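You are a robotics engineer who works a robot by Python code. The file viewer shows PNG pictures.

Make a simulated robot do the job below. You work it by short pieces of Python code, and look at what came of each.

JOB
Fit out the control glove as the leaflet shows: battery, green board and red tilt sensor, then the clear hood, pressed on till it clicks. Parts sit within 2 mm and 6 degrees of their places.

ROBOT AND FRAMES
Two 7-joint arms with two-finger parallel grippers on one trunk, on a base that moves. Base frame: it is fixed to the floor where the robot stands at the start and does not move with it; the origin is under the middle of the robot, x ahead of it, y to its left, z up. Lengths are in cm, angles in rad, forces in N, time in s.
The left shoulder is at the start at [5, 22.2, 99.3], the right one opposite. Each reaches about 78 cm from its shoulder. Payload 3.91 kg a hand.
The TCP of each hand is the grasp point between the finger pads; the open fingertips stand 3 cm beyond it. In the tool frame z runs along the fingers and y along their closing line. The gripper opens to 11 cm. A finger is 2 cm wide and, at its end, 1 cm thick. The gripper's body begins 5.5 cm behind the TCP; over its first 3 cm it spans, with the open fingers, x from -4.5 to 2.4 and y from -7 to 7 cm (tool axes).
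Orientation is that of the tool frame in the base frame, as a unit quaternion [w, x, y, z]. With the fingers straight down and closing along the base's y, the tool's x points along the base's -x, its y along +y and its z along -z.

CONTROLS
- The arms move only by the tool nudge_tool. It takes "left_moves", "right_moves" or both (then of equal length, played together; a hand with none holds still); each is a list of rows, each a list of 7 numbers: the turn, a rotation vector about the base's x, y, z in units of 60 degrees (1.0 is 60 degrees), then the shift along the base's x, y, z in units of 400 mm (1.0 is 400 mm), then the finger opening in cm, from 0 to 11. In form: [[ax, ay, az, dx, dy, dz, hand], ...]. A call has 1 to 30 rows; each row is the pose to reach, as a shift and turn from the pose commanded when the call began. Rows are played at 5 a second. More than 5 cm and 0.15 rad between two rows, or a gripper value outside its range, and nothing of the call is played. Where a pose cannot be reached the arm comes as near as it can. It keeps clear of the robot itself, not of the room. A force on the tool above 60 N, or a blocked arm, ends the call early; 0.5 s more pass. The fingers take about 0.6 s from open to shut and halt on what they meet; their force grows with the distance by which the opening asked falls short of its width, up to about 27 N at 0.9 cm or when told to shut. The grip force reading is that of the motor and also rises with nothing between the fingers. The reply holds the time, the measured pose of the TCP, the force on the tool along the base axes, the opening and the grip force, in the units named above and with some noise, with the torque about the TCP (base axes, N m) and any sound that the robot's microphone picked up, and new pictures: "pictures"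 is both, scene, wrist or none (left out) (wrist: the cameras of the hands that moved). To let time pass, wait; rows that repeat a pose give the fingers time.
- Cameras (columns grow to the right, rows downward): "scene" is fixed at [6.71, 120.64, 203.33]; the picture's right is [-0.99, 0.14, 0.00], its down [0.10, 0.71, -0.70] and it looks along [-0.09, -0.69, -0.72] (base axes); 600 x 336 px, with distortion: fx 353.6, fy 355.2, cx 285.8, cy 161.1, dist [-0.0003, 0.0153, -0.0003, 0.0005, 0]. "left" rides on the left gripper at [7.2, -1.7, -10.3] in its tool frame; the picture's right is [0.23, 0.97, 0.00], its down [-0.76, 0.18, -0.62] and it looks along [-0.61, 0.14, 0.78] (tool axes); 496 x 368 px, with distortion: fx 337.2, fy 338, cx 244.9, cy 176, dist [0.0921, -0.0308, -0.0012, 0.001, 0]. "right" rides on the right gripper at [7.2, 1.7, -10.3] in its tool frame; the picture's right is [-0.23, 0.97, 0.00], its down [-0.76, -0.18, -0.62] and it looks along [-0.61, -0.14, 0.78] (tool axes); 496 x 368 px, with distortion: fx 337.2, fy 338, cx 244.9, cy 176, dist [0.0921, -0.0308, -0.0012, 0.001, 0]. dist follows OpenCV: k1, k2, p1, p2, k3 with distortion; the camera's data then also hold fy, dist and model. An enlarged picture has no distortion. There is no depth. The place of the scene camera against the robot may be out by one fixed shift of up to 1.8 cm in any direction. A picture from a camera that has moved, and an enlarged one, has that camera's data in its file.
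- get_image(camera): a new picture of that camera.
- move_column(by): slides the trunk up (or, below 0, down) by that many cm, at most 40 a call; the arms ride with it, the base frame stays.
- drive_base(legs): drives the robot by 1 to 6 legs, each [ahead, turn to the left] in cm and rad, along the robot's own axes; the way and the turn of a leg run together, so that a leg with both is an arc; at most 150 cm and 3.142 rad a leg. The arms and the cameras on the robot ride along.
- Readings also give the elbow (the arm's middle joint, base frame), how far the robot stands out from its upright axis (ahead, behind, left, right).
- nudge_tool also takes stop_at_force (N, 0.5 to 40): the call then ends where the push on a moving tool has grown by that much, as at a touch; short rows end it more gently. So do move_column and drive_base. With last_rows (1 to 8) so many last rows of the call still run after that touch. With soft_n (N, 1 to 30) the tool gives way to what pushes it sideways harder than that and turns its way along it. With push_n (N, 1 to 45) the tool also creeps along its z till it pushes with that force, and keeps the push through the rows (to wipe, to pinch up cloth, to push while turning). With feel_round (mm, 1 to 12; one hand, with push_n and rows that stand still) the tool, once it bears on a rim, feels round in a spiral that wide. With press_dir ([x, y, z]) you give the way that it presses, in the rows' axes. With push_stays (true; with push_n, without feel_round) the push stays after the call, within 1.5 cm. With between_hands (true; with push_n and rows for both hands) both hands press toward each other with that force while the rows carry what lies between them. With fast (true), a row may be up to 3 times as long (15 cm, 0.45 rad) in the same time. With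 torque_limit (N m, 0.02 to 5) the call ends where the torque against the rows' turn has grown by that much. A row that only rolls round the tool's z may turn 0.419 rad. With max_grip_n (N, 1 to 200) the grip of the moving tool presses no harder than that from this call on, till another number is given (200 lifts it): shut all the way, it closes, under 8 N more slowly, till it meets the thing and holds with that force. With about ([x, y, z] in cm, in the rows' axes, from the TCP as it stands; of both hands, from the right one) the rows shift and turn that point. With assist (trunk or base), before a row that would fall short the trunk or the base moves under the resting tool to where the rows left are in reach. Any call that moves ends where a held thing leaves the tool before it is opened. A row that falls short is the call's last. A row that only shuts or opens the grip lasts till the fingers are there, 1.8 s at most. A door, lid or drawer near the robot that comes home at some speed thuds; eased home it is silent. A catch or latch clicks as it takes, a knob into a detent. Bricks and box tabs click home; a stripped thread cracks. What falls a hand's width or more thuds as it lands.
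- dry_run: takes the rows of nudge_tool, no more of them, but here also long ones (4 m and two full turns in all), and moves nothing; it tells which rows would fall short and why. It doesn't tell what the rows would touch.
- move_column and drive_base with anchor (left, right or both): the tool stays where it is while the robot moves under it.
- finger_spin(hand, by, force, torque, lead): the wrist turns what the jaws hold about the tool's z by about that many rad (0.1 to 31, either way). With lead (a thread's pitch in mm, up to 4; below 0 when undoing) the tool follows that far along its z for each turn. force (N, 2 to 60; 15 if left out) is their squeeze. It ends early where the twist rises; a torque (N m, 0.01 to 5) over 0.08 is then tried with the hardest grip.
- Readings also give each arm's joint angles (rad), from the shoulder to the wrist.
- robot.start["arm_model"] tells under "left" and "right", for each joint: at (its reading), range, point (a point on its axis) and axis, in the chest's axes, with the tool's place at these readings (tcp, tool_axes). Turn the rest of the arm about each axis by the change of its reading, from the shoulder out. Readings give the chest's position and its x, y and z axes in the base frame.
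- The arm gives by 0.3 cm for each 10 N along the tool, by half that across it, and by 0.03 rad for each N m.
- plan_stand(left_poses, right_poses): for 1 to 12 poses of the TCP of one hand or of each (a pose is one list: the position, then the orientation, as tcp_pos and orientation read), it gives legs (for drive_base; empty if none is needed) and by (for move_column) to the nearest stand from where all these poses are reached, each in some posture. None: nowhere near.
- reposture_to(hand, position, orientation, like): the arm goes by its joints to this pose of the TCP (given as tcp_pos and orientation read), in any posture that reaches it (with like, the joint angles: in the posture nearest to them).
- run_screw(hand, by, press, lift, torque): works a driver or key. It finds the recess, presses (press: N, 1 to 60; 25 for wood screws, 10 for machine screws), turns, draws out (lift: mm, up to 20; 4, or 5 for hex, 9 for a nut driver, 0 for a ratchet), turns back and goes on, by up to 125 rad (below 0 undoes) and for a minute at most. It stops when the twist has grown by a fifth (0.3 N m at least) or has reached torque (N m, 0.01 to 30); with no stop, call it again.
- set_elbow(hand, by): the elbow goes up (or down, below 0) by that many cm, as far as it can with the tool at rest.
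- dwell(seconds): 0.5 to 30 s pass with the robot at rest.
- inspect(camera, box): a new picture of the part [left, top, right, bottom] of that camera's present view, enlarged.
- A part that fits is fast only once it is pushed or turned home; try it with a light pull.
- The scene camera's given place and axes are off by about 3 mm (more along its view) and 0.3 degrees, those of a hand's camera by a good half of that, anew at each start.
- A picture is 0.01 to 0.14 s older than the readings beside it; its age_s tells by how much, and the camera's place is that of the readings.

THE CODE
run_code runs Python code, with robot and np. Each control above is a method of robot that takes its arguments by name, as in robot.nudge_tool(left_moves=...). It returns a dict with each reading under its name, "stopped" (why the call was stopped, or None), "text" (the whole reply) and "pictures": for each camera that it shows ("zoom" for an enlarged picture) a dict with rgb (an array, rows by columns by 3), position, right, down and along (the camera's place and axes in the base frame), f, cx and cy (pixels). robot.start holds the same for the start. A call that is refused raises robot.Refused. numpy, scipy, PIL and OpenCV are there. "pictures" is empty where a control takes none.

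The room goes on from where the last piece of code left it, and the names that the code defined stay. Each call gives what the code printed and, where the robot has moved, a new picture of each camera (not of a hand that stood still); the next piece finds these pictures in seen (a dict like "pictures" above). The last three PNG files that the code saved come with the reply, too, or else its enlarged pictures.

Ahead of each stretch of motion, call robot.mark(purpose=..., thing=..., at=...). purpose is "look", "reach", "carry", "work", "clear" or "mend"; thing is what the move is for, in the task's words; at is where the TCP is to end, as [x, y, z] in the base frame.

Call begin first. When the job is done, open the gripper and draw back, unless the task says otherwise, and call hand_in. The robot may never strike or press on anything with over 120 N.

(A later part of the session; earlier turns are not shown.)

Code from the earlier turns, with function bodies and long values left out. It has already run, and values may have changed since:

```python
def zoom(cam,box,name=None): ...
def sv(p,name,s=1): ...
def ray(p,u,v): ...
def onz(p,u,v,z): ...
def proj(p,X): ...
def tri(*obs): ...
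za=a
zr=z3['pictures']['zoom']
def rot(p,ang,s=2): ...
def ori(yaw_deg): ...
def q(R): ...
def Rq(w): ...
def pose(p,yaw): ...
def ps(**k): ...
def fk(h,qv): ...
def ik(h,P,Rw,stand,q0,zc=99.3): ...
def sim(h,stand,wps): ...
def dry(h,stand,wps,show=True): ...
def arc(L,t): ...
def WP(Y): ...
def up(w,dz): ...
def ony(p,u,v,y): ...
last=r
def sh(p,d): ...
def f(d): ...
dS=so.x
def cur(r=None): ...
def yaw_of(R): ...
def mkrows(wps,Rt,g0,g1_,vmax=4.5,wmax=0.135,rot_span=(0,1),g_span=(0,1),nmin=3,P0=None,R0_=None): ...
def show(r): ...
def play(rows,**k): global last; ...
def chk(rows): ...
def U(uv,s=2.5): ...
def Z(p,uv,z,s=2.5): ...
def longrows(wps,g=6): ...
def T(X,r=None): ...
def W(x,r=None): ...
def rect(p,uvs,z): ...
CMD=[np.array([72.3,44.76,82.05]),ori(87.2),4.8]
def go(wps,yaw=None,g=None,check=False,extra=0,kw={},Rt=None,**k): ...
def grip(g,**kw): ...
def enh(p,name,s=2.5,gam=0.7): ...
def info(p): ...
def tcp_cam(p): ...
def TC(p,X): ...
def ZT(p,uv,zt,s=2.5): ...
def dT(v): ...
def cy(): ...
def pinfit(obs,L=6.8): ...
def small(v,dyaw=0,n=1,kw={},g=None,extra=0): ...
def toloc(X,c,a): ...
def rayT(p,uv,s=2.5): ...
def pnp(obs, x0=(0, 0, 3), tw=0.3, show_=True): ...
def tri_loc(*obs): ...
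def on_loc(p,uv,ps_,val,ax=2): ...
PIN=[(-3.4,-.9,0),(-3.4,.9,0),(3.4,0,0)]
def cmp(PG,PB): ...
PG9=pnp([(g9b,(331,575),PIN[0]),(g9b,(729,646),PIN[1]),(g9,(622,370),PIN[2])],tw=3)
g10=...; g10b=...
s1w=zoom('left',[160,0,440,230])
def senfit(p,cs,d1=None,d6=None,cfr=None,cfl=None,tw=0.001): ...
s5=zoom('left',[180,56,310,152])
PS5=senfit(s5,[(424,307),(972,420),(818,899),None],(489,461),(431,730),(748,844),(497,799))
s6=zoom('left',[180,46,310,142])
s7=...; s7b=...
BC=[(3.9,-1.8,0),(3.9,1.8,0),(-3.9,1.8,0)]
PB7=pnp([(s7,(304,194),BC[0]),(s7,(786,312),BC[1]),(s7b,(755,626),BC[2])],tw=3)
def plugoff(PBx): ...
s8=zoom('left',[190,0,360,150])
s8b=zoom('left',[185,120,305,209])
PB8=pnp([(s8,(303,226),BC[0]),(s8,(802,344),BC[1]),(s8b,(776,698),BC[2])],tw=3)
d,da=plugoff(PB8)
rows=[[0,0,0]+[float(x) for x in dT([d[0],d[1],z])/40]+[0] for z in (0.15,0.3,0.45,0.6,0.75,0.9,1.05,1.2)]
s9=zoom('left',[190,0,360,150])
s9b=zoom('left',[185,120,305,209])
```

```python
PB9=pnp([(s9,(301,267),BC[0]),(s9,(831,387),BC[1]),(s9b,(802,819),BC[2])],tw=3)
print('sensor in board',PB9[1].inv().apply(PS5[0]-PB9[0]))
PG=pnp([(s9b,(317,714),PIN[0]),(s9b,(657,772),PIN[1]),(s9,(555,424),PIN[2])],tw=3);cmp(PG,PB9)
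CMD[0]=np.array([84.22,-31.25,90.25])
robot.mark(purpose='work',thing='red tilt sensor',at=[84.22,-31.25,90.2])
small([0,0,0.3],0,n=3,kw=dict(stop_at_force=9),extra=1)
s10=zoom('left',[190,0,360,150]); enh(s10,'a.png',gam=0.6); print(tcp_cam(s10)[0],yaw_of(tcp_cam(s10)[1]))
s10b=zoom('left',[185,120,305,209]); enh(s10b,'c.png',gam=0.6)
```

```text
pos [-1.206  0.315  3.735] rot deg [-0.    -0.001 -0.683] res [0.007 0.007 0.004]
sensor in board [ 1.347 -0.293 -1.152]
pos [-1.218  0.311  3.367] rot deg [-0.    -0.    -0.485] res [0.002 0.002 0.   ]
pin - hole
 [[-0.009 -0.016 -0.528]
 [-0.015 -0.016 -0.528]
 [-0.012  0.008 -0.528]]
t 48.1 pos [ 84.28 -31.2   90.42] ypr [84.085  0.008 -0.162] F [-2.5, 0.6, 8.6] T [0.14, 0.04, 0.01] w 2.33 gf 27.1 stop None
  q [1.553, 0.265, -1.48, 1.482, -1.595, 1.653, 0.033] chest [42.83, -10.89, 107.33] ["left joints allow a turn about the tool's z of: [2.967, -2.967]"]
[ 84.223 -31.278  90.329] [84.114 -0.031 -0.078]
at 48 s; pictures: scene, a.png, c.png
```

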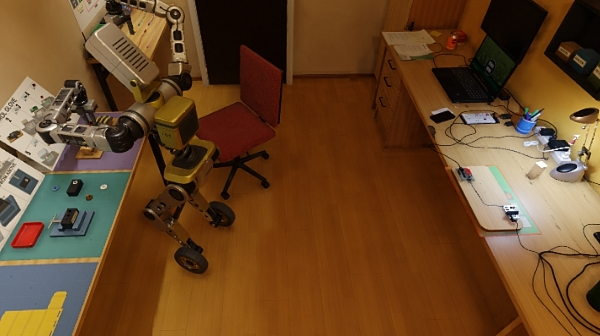

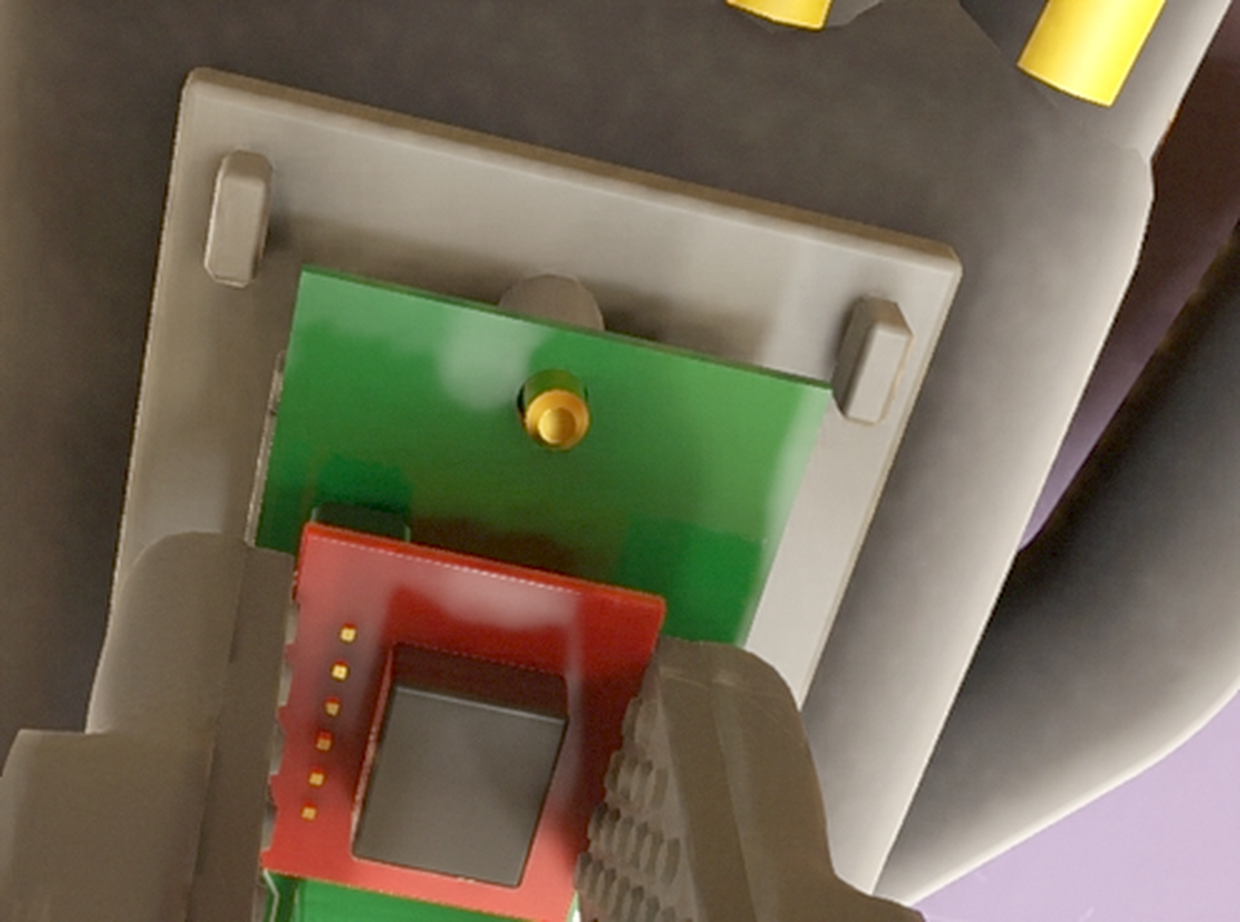

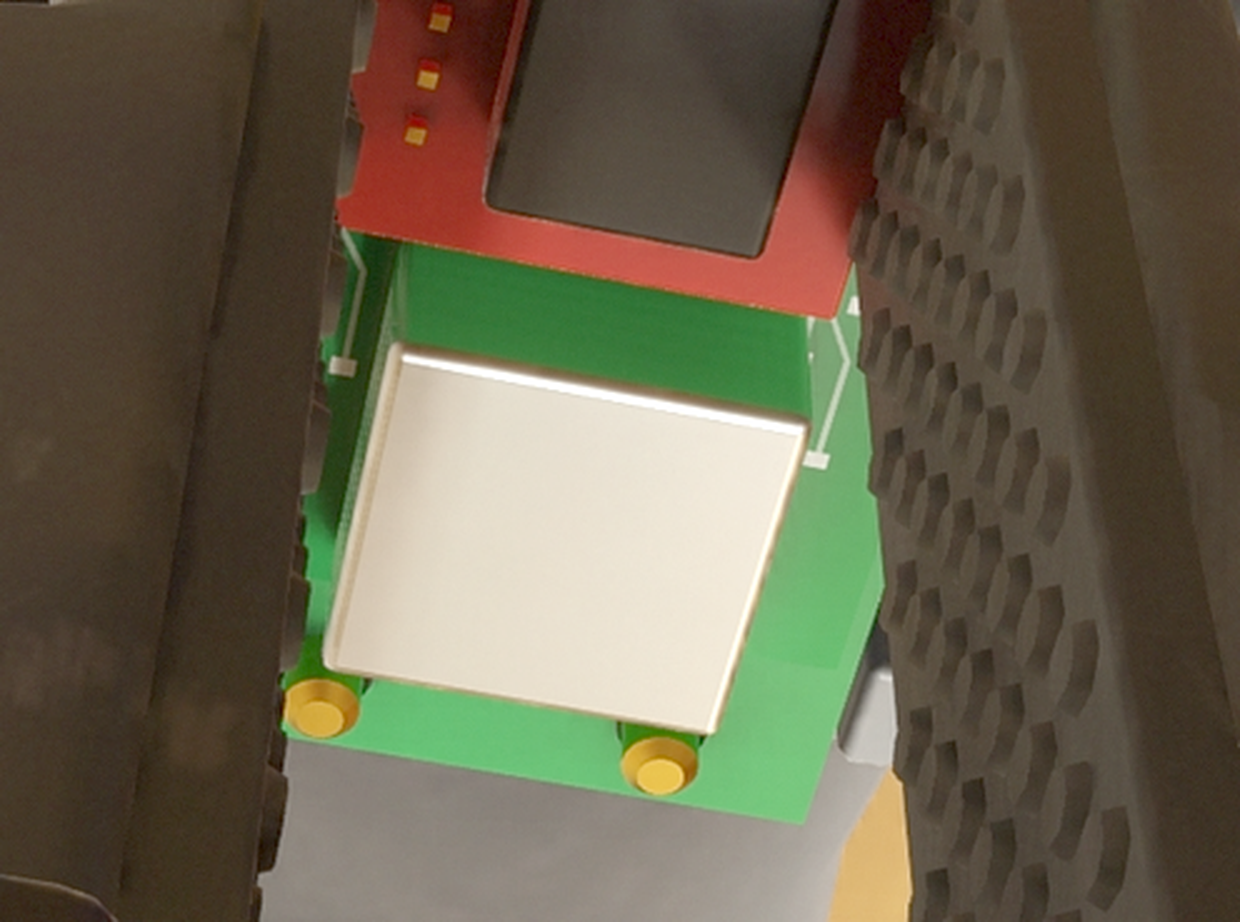

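```python
small([0,0,-0.53],0,n=3,extra=1)
s11=zoom('left',[190,0,360,150]); enh(s11,'a.png',gam=0.6); print(tcp_cam(s11)[0],yaw_of(tcp_cam(s11)[1]))
s11b=zoom('left',[185,120,305,209]); enh(s11b,'c.png',gam=0.6)
```

```text
t 49.0 pos [ 84.45 -30.98  90.41] ypr [84.162  0.008 -0.162] F [0.5, 0.4, 0.3] T [0.05, 0.02, -0.03] w 2.29 gf 27.1 stop None
  q [1.555, 0.267, -1.478, 1.484, -1.593, 1.655, 0.035] chest [42.9, -10.92, 107.31] ["left joints allow a turn about the tool's z of: [2.967, -2.967]"]
[ 84.247 -31.272  90.477] [84.099  0.013 -0.106]
at 49 s; pictures: scene, a.png, c.png
```

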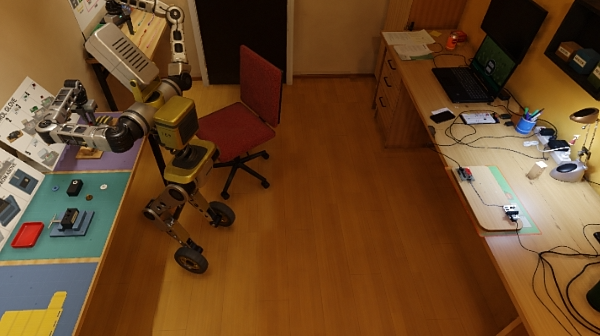

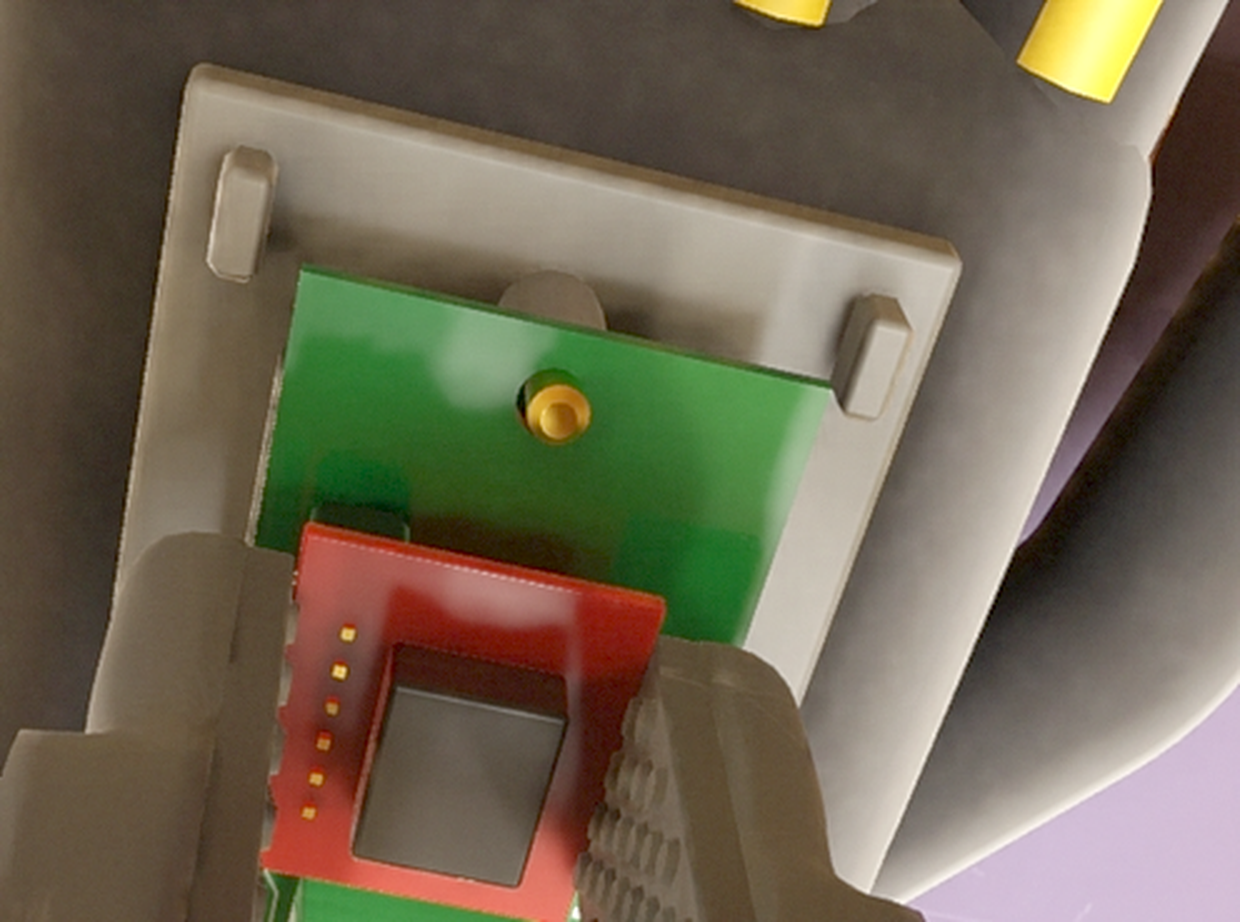

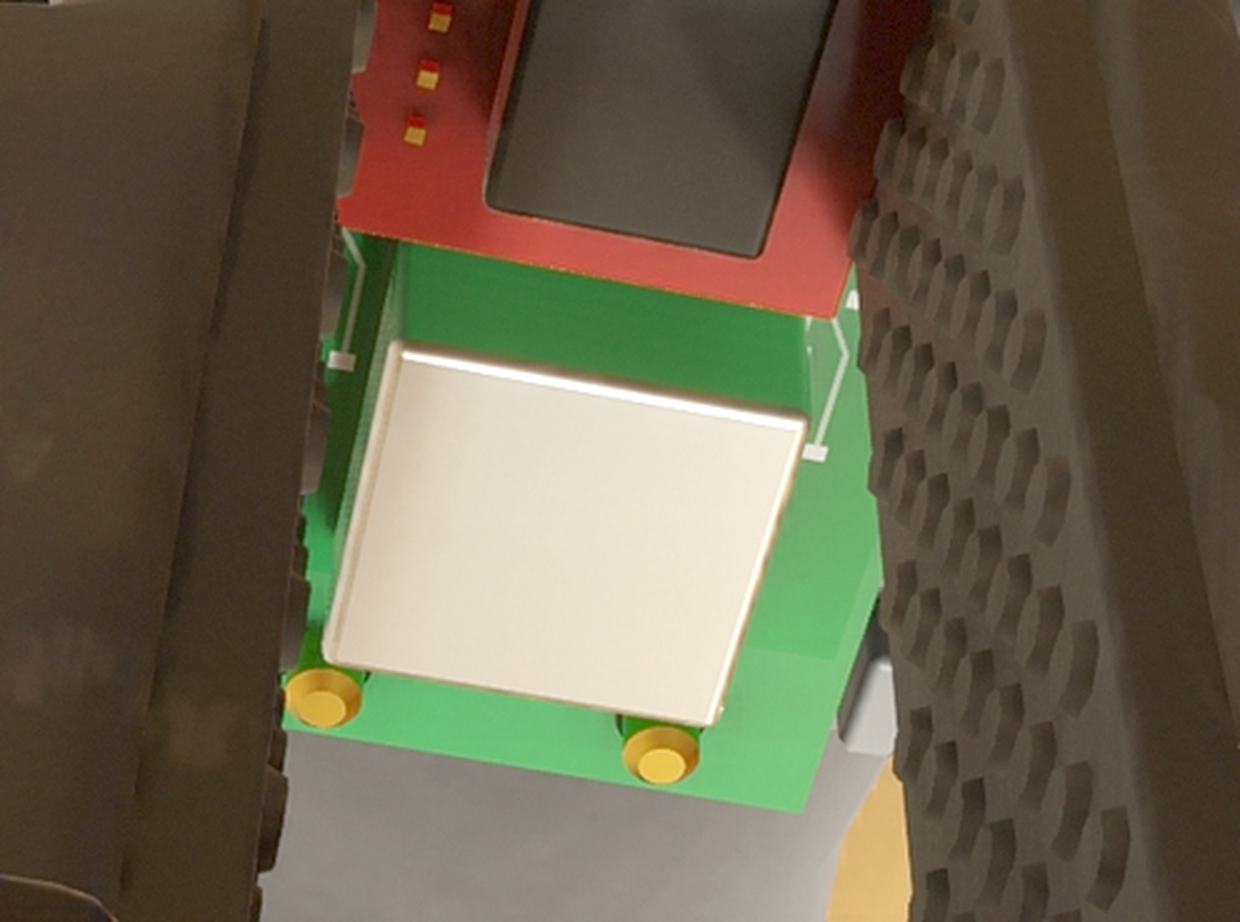

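```python
robot.mark(purpose='clear',thing='red tilt sensor',at=[84.22,-31.25,94])
v=[float(x) for x in dT([0,0,0.12])/40]
play([[0,0,0]+v+[0],[0,0,0]+v+[0],[0,0,0]+v+[4.0]]);CMD[0]=CMD[0]+dT([0,0,0.12]);CMD[2]=4.0
s12=zoom('left',[150,0,360,215]); enh(s12,'a.png',gam=0.6)
zas=sh(za,dS)
print('hood top far-left',tri((zas,551/2,197/2),(zr,168,247)),'far-right',tri((zas,579/2,105/2),(zr,82,261)))
for z in (81.5,82,82.5):
    P=np.array([onz(zr,u,v,z) for u,v in [(31,151),(124,135),(168,247),(82,261)]]);e=(P[2]+P[3]-P[0]-P[1])/2;print(z,P.mean(0),np.linalg.norm(e),np.linalg.norm(P[1]+P[2]-P[0]-P[3])/2,np.degrees(np.arctan2(e[1],e[0])))
print(Z(s1w,(1090,60),82),Z(s1w,(612,0),82))
chk(longrows([([84.2,-31.25,94],84),([75,-38,94],40),([66,-43.7,89],-1),([66,-43.7,82],-1),([66,-43.7,88],-1),([76,-37,96],50),([84,-30,95],84.5),([84,-30,89],84.5)],8))
```

```text
t 49.9 pos [ 84.45 -30.99  90.4 ] ypr [84.085  0.093 -0.238] F [-0.2, -0.1, 0.2] T [-0.02, -0.05, 0.02] w 3.99 gf 0.1 stop None
  q [1.555, 0.267, -1.48, 1.484, -1.595, 1.653, 0.035] chest [42.89, -10.92, 107.32] ["left joints allow a turn about the tool's z of: [2.967, -2.967]"]
hood top far-left (array([ 70.465, -40.987,  81.626]), [0.013, 0.013]) far-right (array([ 70.395, -46.514,  81.625]), [0.025, 0.025])
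81.5 [ 66.067 -43.783  81.5  ] 9.009793748103299 5.520017077779587 -0.35536129535369265
82 [ 65.653 -43.585  82.   ] 8.906588779625604 5.456786641608002 -0.35536129535367084
82.5 [ 65.239 -43.387  82.5  ] 8.8033838111479 5.393556205436415 -0.3553612953536951
[ 61.644 -41.147  82.   ] [ 66.367 -41.131  82.   ]
8 every row is in reach
at 50 s; pictures: scene, left, a.png
```

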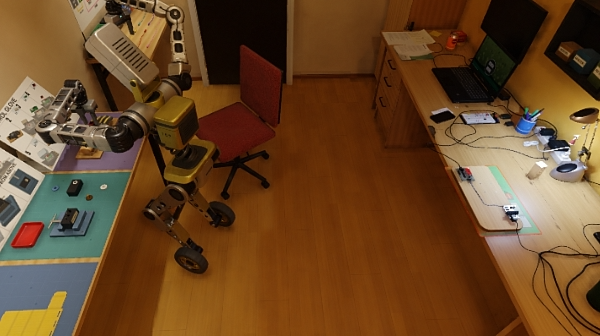

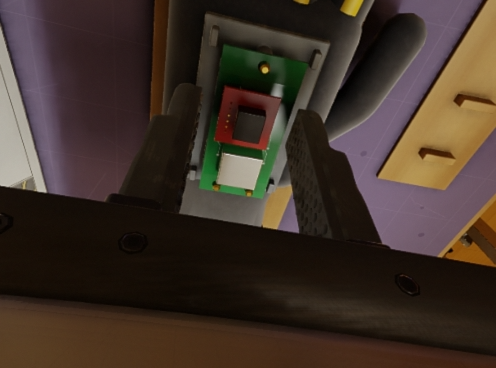

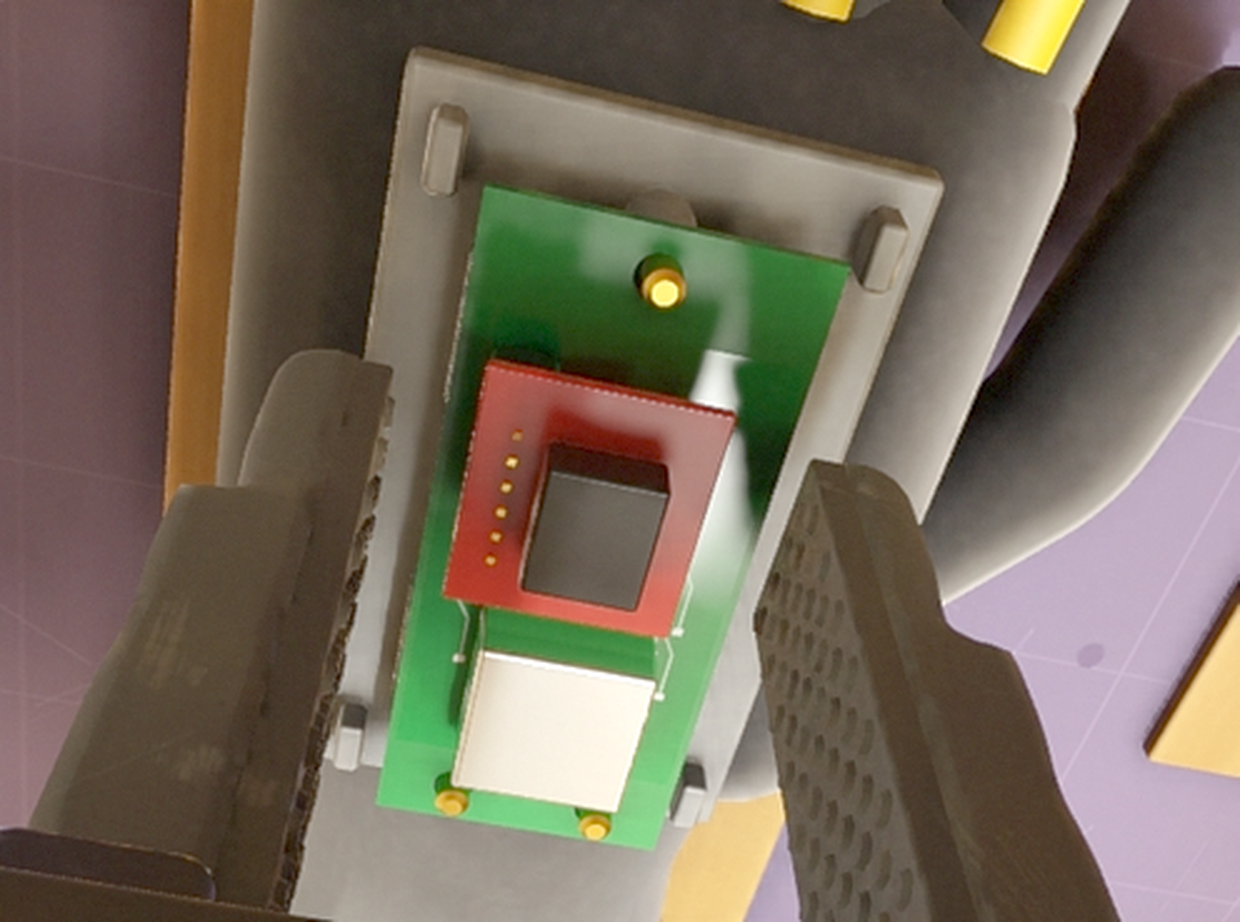

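```python
PBx=pnp([(s12,(484,186),BC[0]),(s12,(851,268),BC[1]),(s12,(654,850),BC[2]),(s12,(377,804),(-3.9,-1.8,0))],tw=0.05)
PG=pnp([(s12,(451,804),PIN[0]),(s12,(595,829),PIN[1]),(s12,(664,293),PIN[2])],tw=3);cmp(PG,PBx)
PSx=senfit(s12,[(487,365),(737,418),(668,638),(443,596)],tw=3);print(PBx[1].inv().apply(PSx[0]-PBx[0]))
print('lugs',[on_loc(g10,uv,PG9,z) for uv,z in [((1108,268),1.45),((131,150),1.45),((1055,212),1.9)]],[on_loc(g10b,uv,PG9,z) for uv,z in [((1034,545),1.45),((3,440),1.45),((975,633),1.4)]])
robot.mark(purpose='reach',thing='clear hood',at=[66,-43.8,82.3])
c0=CMD[0].copy()
go([c0+[0,0,2],[81,-33.5,93.8],[71,-41,92],[65,-43.8,86.2]],-0.4,8,check=True,vmax=3,rot_span=(0.08,0.95),g_span=(0.1,0.7))
h1=zoom('left',[130,0,390,193]); enh(h1,'a.png',gam=0.8); print(tcp_cam(h1)[0],yaw_of(tcp_cam(h1)[1]))
```

```text
pos [-1.232  0.314  3.816] rot deg [-0.369  0.172 -0.818] res [0.003 0.002 0.003 0.004]
pos [-1.243  0.338  3.483] rot deg [-0.     0.    -0.358] res [0.007 0.007 0.002]
pin - hole
 [[-0.004 -0.004 -0.509]
 [-0.018 -0.003 -0.497]
 [-0.01   0.051 -0.483]]
pos [ 0.133 -0.001  2.671] rot deg [-0.001  0.001 -0.566] res [0.01  0.013 0.008 0.008]
[ 1.373 -0.288 -1.143]
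lugs [array([4.024, 2.497, 1.45 ]), array([ 3.444, -2.484,  1.45 ]), array([4.123, 2.256, 1.9  ])] [array([-3.676,  2.509,  1.45 ]), array([-4.168, -2.473,  1.45 ]), array([-4.252,  2.37 ,  1.4  ])]
15 every row is in reach
t 53.2 pos [ 65.06 -43.71  86.21] ypr [-0.229 -0.115  0.114] F [0.0, 0.7, 0.5] T [0.02, -0.02, 0.0] w 8.0 gf 0.0 stop None
  q [1.508, -0.34, -1.576, 1.201, -1.634, 1.567, -1.11] chest [42.89, -10.92, 107.32] ["left joints allow a turn about the tool's z of: [1.745, -4.189]"]
[ 65.138 -43.712  86.274] [-0.126 -0.249  0.074]
at 53 s; pictures: scene, left, a.png
```

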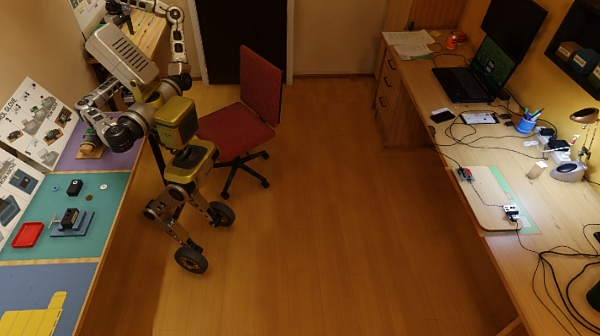

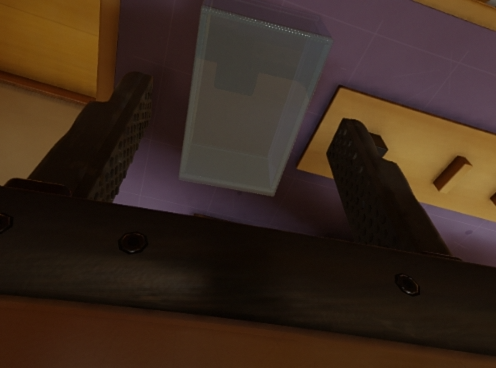

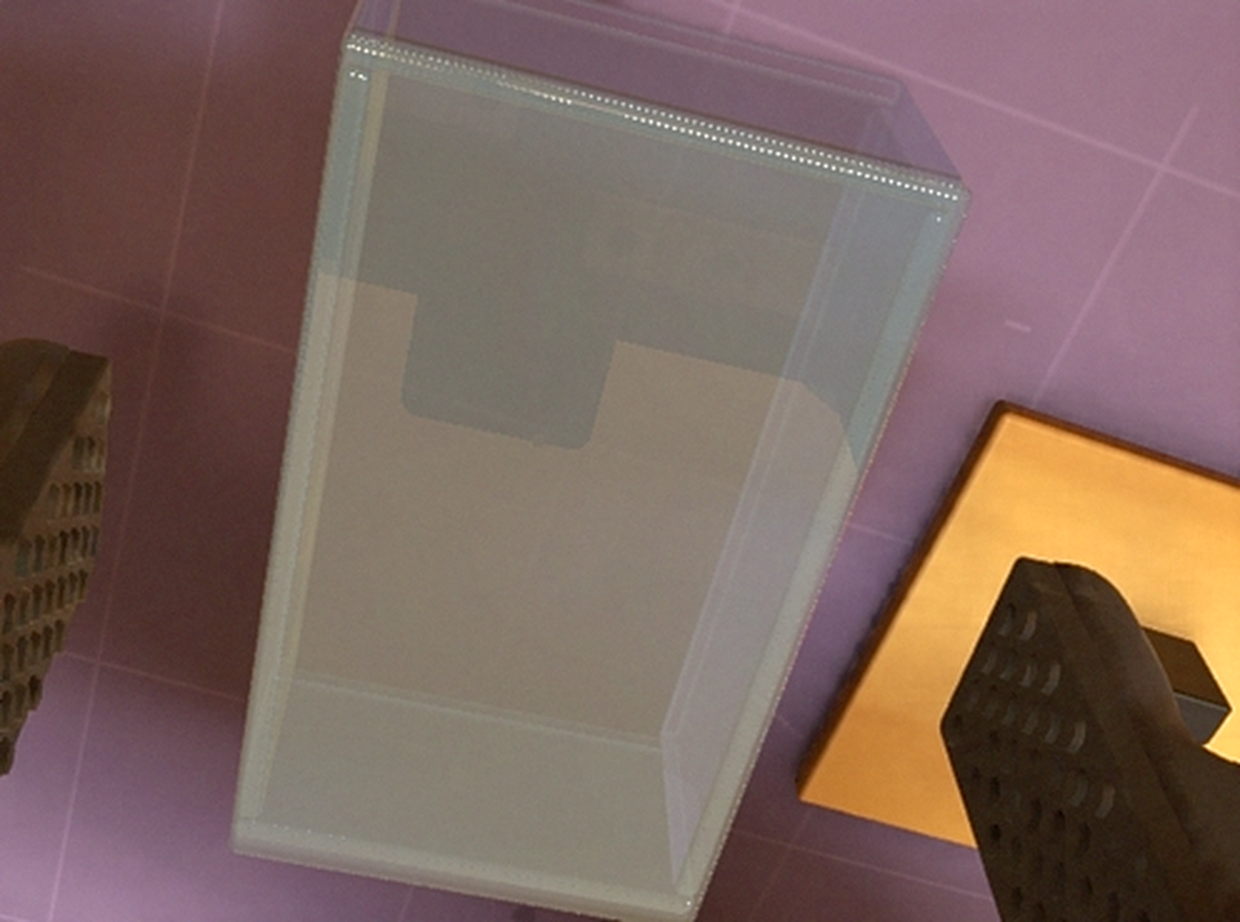

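```python
def enh2(p,name,s=2.5):
    a=p['rgb'].astype(float);lo,hi=np.percentile(a,1),np.percentile(a,98);a=(np.clip((a-lo)/(hi-lo),0,1)*255).astype(np.uint8);sv(a,name,s)
h1a=zoom('left',[190,0,345,115]); enh2(h1a,'a.png')
h1b=zoom('left',[168,118,298,214]); enh2(h1b,'b.png')
```

```text
at 53 s; pictures: a.png, b.png
```

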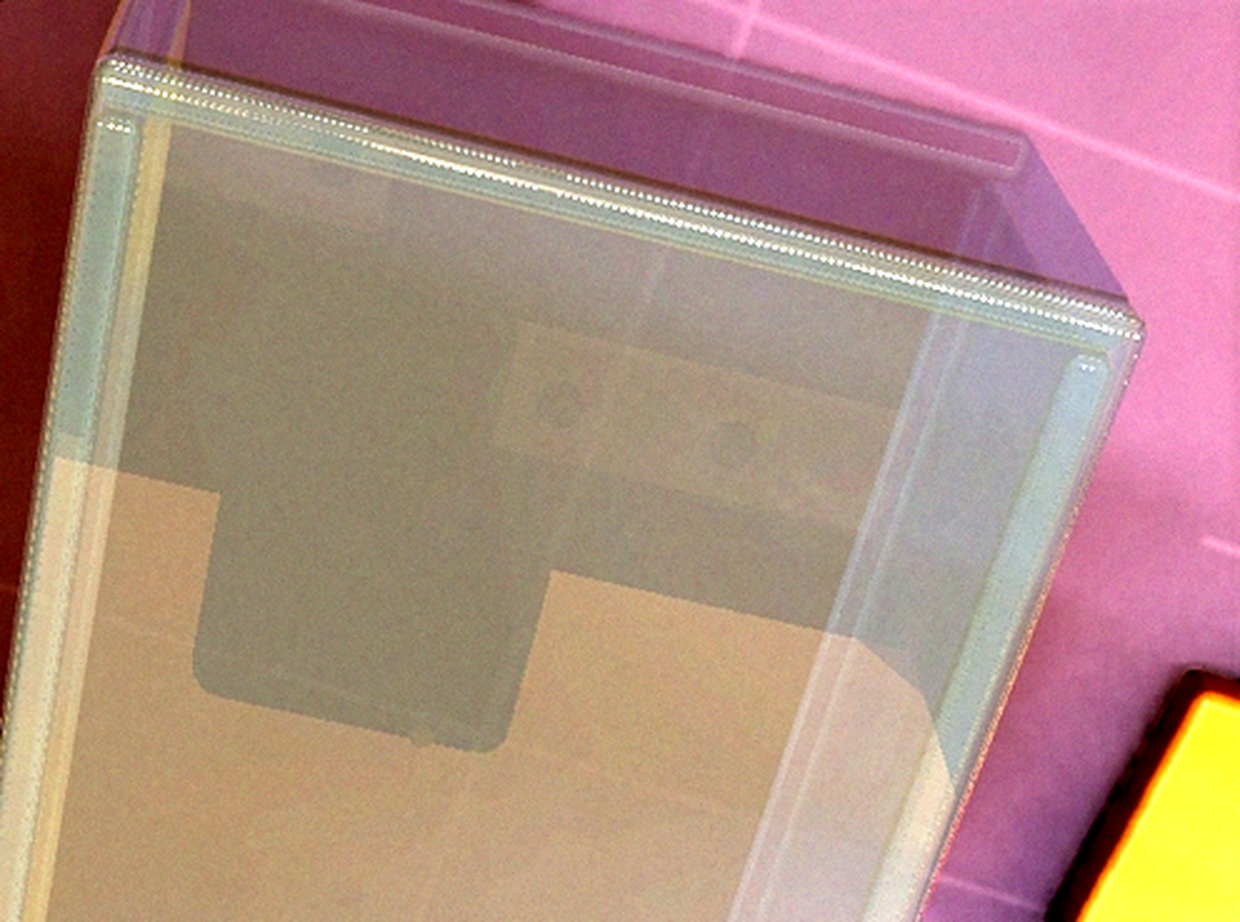

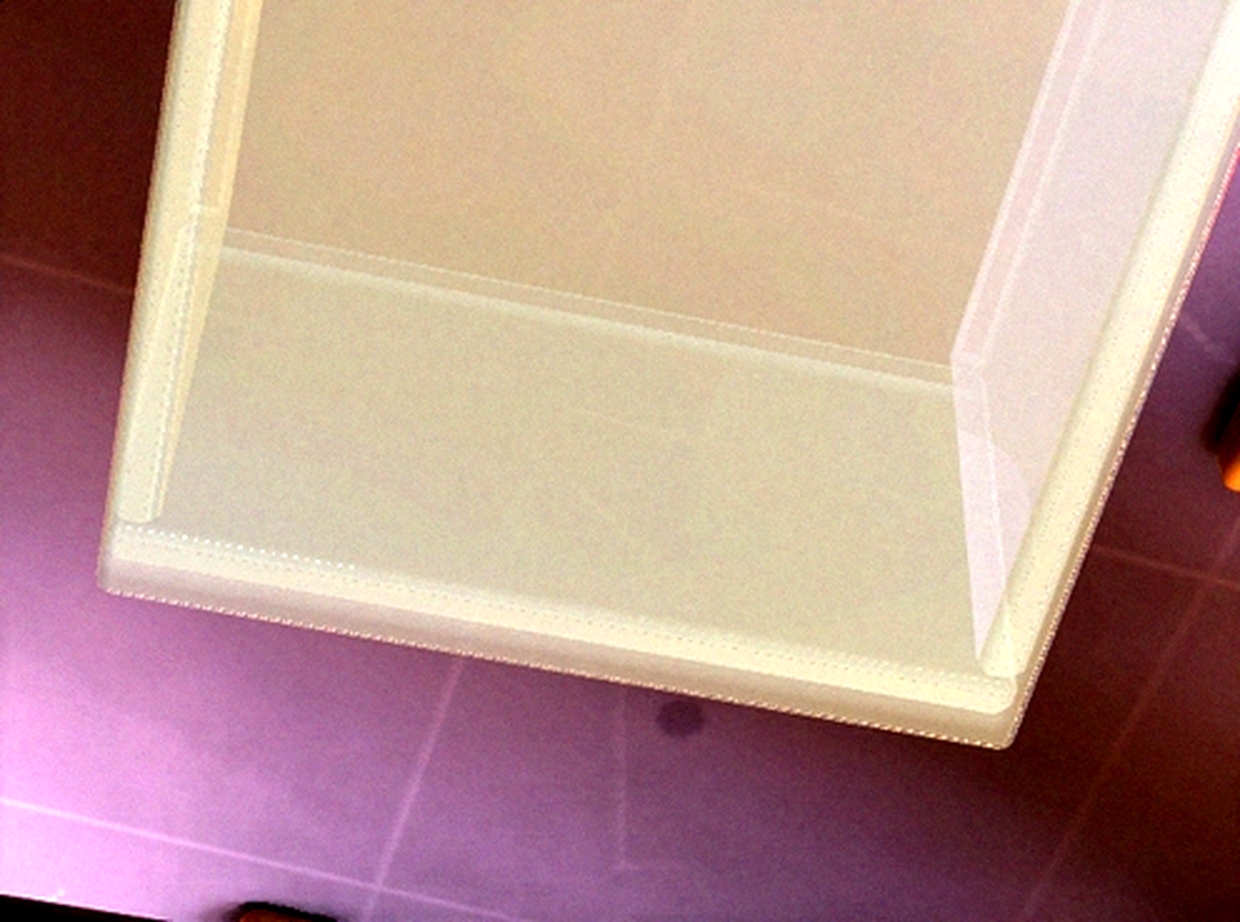

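```python
hc=[(h1a,(93,66)),(h1a,(1147,330)),(h1b,(1008,753)),(h1b,(97,592))]
for zt in (4.2,4.4,4.6):
    P=np.array([ZT(p,uv,zt) for p,uv in hc]);e=(P[0]+P[1]-P[2]-P[3])/2;e2=(P[1]+P[2]-P[0]-P[3])/2;c=P.mean(0);a=np.degrees(np.arctan2(e[1],e[0]))
    print(zt,c,'L %.3f W %.3f a %.2f %.2f'%(np.linalg.norm(e),np.linalg.norm(e2),a,-np.degrees(np.arctan2(e2[0],e2[1]))))
HM=[(4.5,-2.8,0),(4.5,2.8,0),(-4.5,2.8,0),(-4.5,-2.8,0)]
PH1=pnp([(p,uv,X) for (p,uv),X in zip(hc,HM)],tw=3)
print('bottom near right',on_loc(h1a,(1031,134),PH1,4.5,0),on_loc(h1a,(1031,134),PH1,2.8,1),'far bottom outer',on_loc(h1b,(600,316),PH1,-4.5,0),'inner',on_loc(h1b,(600,297),PH1,-4.3,0))
print('grid',[np.linalg.norm(ZT(h1,(162,317),z)-ZT(h1,(97,663),z)) for z in (8,8.3)])
```

```text
4.2 [-0.738  0.122  4.2  ] L 8.824 W 5.503 a -0.03 0.14
4.4 [-0.847  0.147  4.4  ] L 8.946 W 5.579 a -0.03 0.14
4.6 [-0.957  0.172  4.6  ] L 9.068 W 5.655 a -0.03 0.14
pos [-0.889  0.155  4.473] rot deg [-0.001  0.002  0.006] res [0.012 0.011 0.001 0.009]
bottom near right [4.5   2.872 3.997] [4.554 2.8   3.713] far bottom outer [-4.5    0.113  3.866] inner [-4.3    0.074  3.8  ]
grid [np.float64(4.925909796471201), np.float64(5.006662416085484)]
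at 53 s; pictures: none, as the robot has not moved
```

```python
c0=CMD[0].copy()
go([c0+dT([-0.45,0.14,1.5]),c0+dT([-0.55,0.15,3.6])],cy(),6.8,vmax=1.6,check=True)
if last['stopped'] is None:
    grip(0,max_grip_n=27)
h2=zoom('left',[170,0,380,155]); enh2(h2,'a.png')
h2b=zoom('left',[150,125,310,244]); enh2(h2b,'b.png')
```

```text
4 every row is in reach
t 54.5 pos [ 65.6  -43.51  82.64] ypr [-0.114 -0.115  0.114] F [0.5, 0.1, 0.3] T [-0.03, 0.02, -0.01] w 6.89 gf 0.0 stop None
  q [1.445, -0.33, -1.635, 1.187, -1.67, 1.506, -1.127] chest [42.89, -10.92, 107.32] ["left joints allow a turn about the tool's z of: [1.745, -4.189]"]
t 55.4 pos [ 65.6  -43.51  82.63] ypr [-0.114 -0.115  0.114] F [0.1, 0.1, -0.1] T [0.02, -0.01, 0.01] w 5.51 gf 26.8 stop None
  q [1.445, -0.33, -1.635, 1.187, -1.67, 1.506, -1.126] chest [42.89, -10.92, 107.32] ["left joints allow a turn about the tool's z of: [1.745, -4.189]"]
at 55 s; pictures: scene, left, a.png, b.png
```

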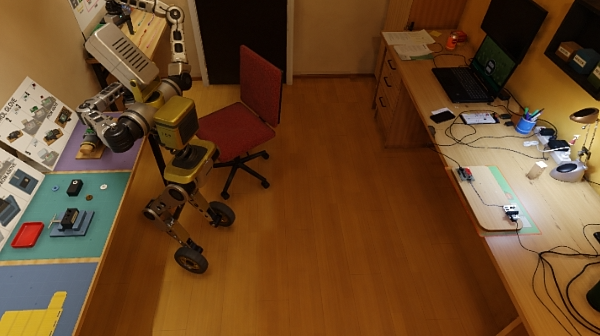

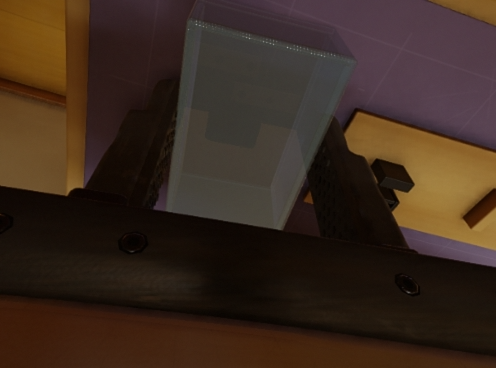

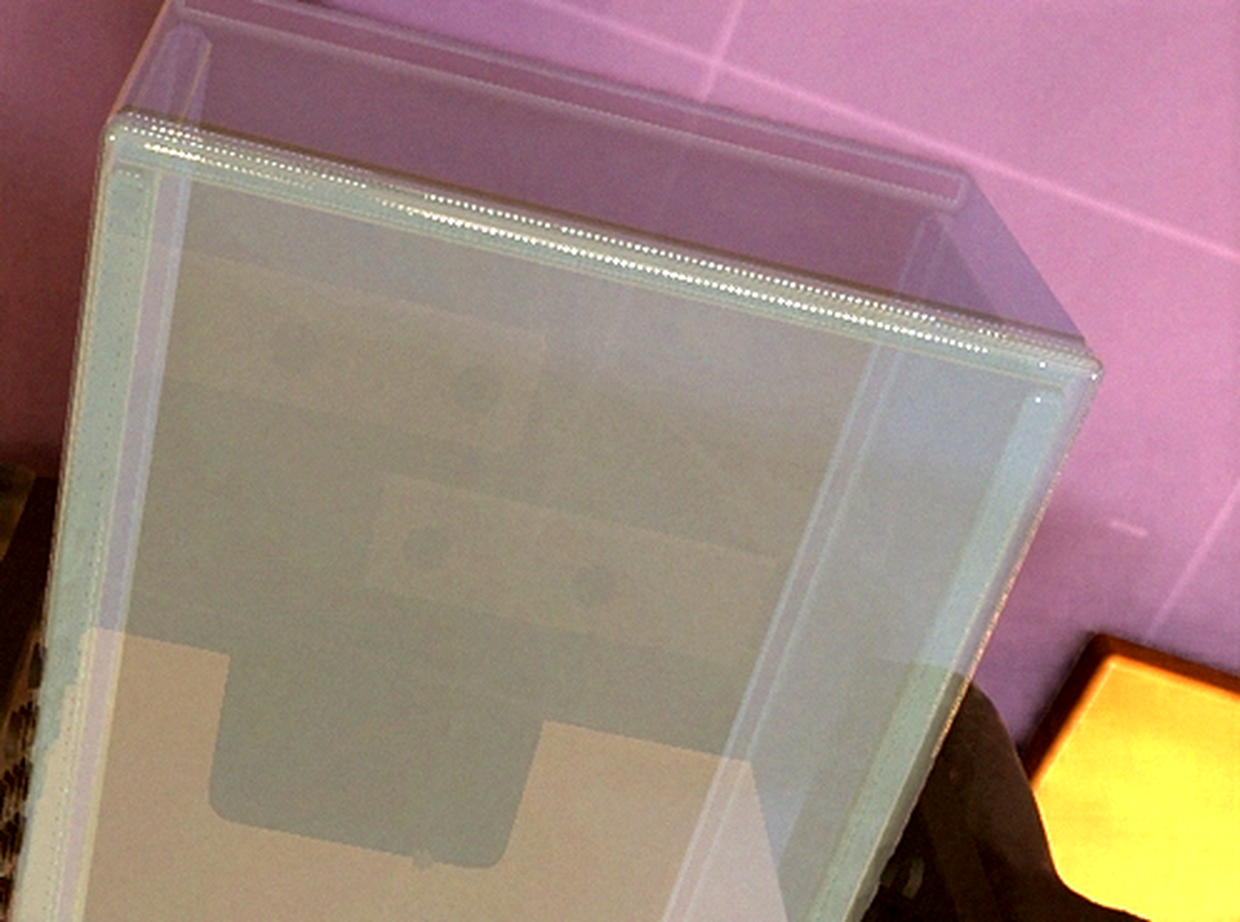

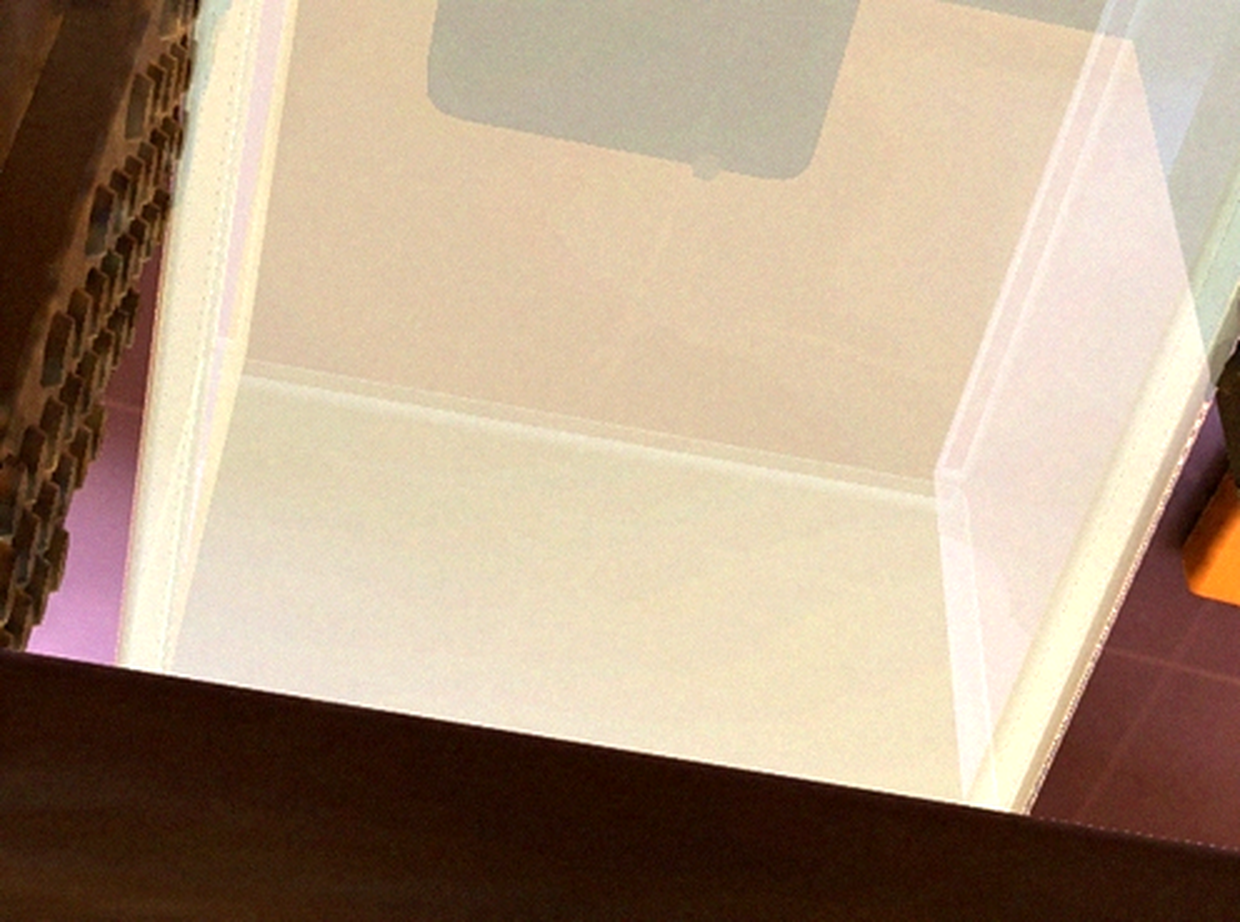

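```python
BNR=on_loc(h1a,(1031,134),PH1,3.8);BFR=on_loc(h1b,(953,357),PH1,3.8);print(BNR,BFR)
PH2=pnp([(h2,(104,124),HM[0]),(h2,(1105,372),HM[1]),(h2,(971,173),BNR),(h2b,(937,469),BFR)],tw=3)
print('edges',on_loc(h2b,(118,660),PH2,0.03),on_loc(h2b,(1029,812),PH2,0.03))
robot.mark(purpose='carry',thing='clear hood',at=[84.05,-30.3,89.8])
c0=CMD[0].copy()
go([c0+[0.2,0.3,4],[70,-40.5,92.5],[78,-34.5,95.8],[83.5,-30.7,95.4],[84.05,-30.3,93.8],[84.05,-30.3,91.9]],84.3,check=True,vmax=3,rot_span=(0.08,0.88))
h3=zoom('left',[170,0,380,155]); enh2(h3,'a.png'); print(tcp_cam(h3)[0],yaw_of(tcp_cam(h3)[1]))
h3b=zoom('left',[160,100,320,219]); enh2(h3b,'b.png')
```

```text
[4.538 2.822 3.8  ] [-4.236  2.587  3.8  ]
pos [-0.457  0.003  0.797] rot deg [-0.004 -0.004  0.182] res [0.018 0.005 0.02  0.018]
edges [-3.745 -2.778  0.03 ] [-3.769  2.834  0.03 ]
16 every row is in reach
t 58.9 pos [ 84.32 -30.15  91.92] ypr [84.57   0.154  0.17 ] F [1.7, -0.3, 0.1] T [-0.04, 0.0, -0.02] w 5.51 gf 27.2 stop None
  q [1.578, 0.293, -1.457, 1.517, -1.567, 1.689, 0.054] chest [42.7, -10.76, 107.12] ["left joints allow a turn about the tool's z of: [2.967, -2.967]"]
[ 84.193 -30.243  91.911] [84.601  0.014  0.159]
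at 59 s; pictures: scene, left, a.png, b.png
```

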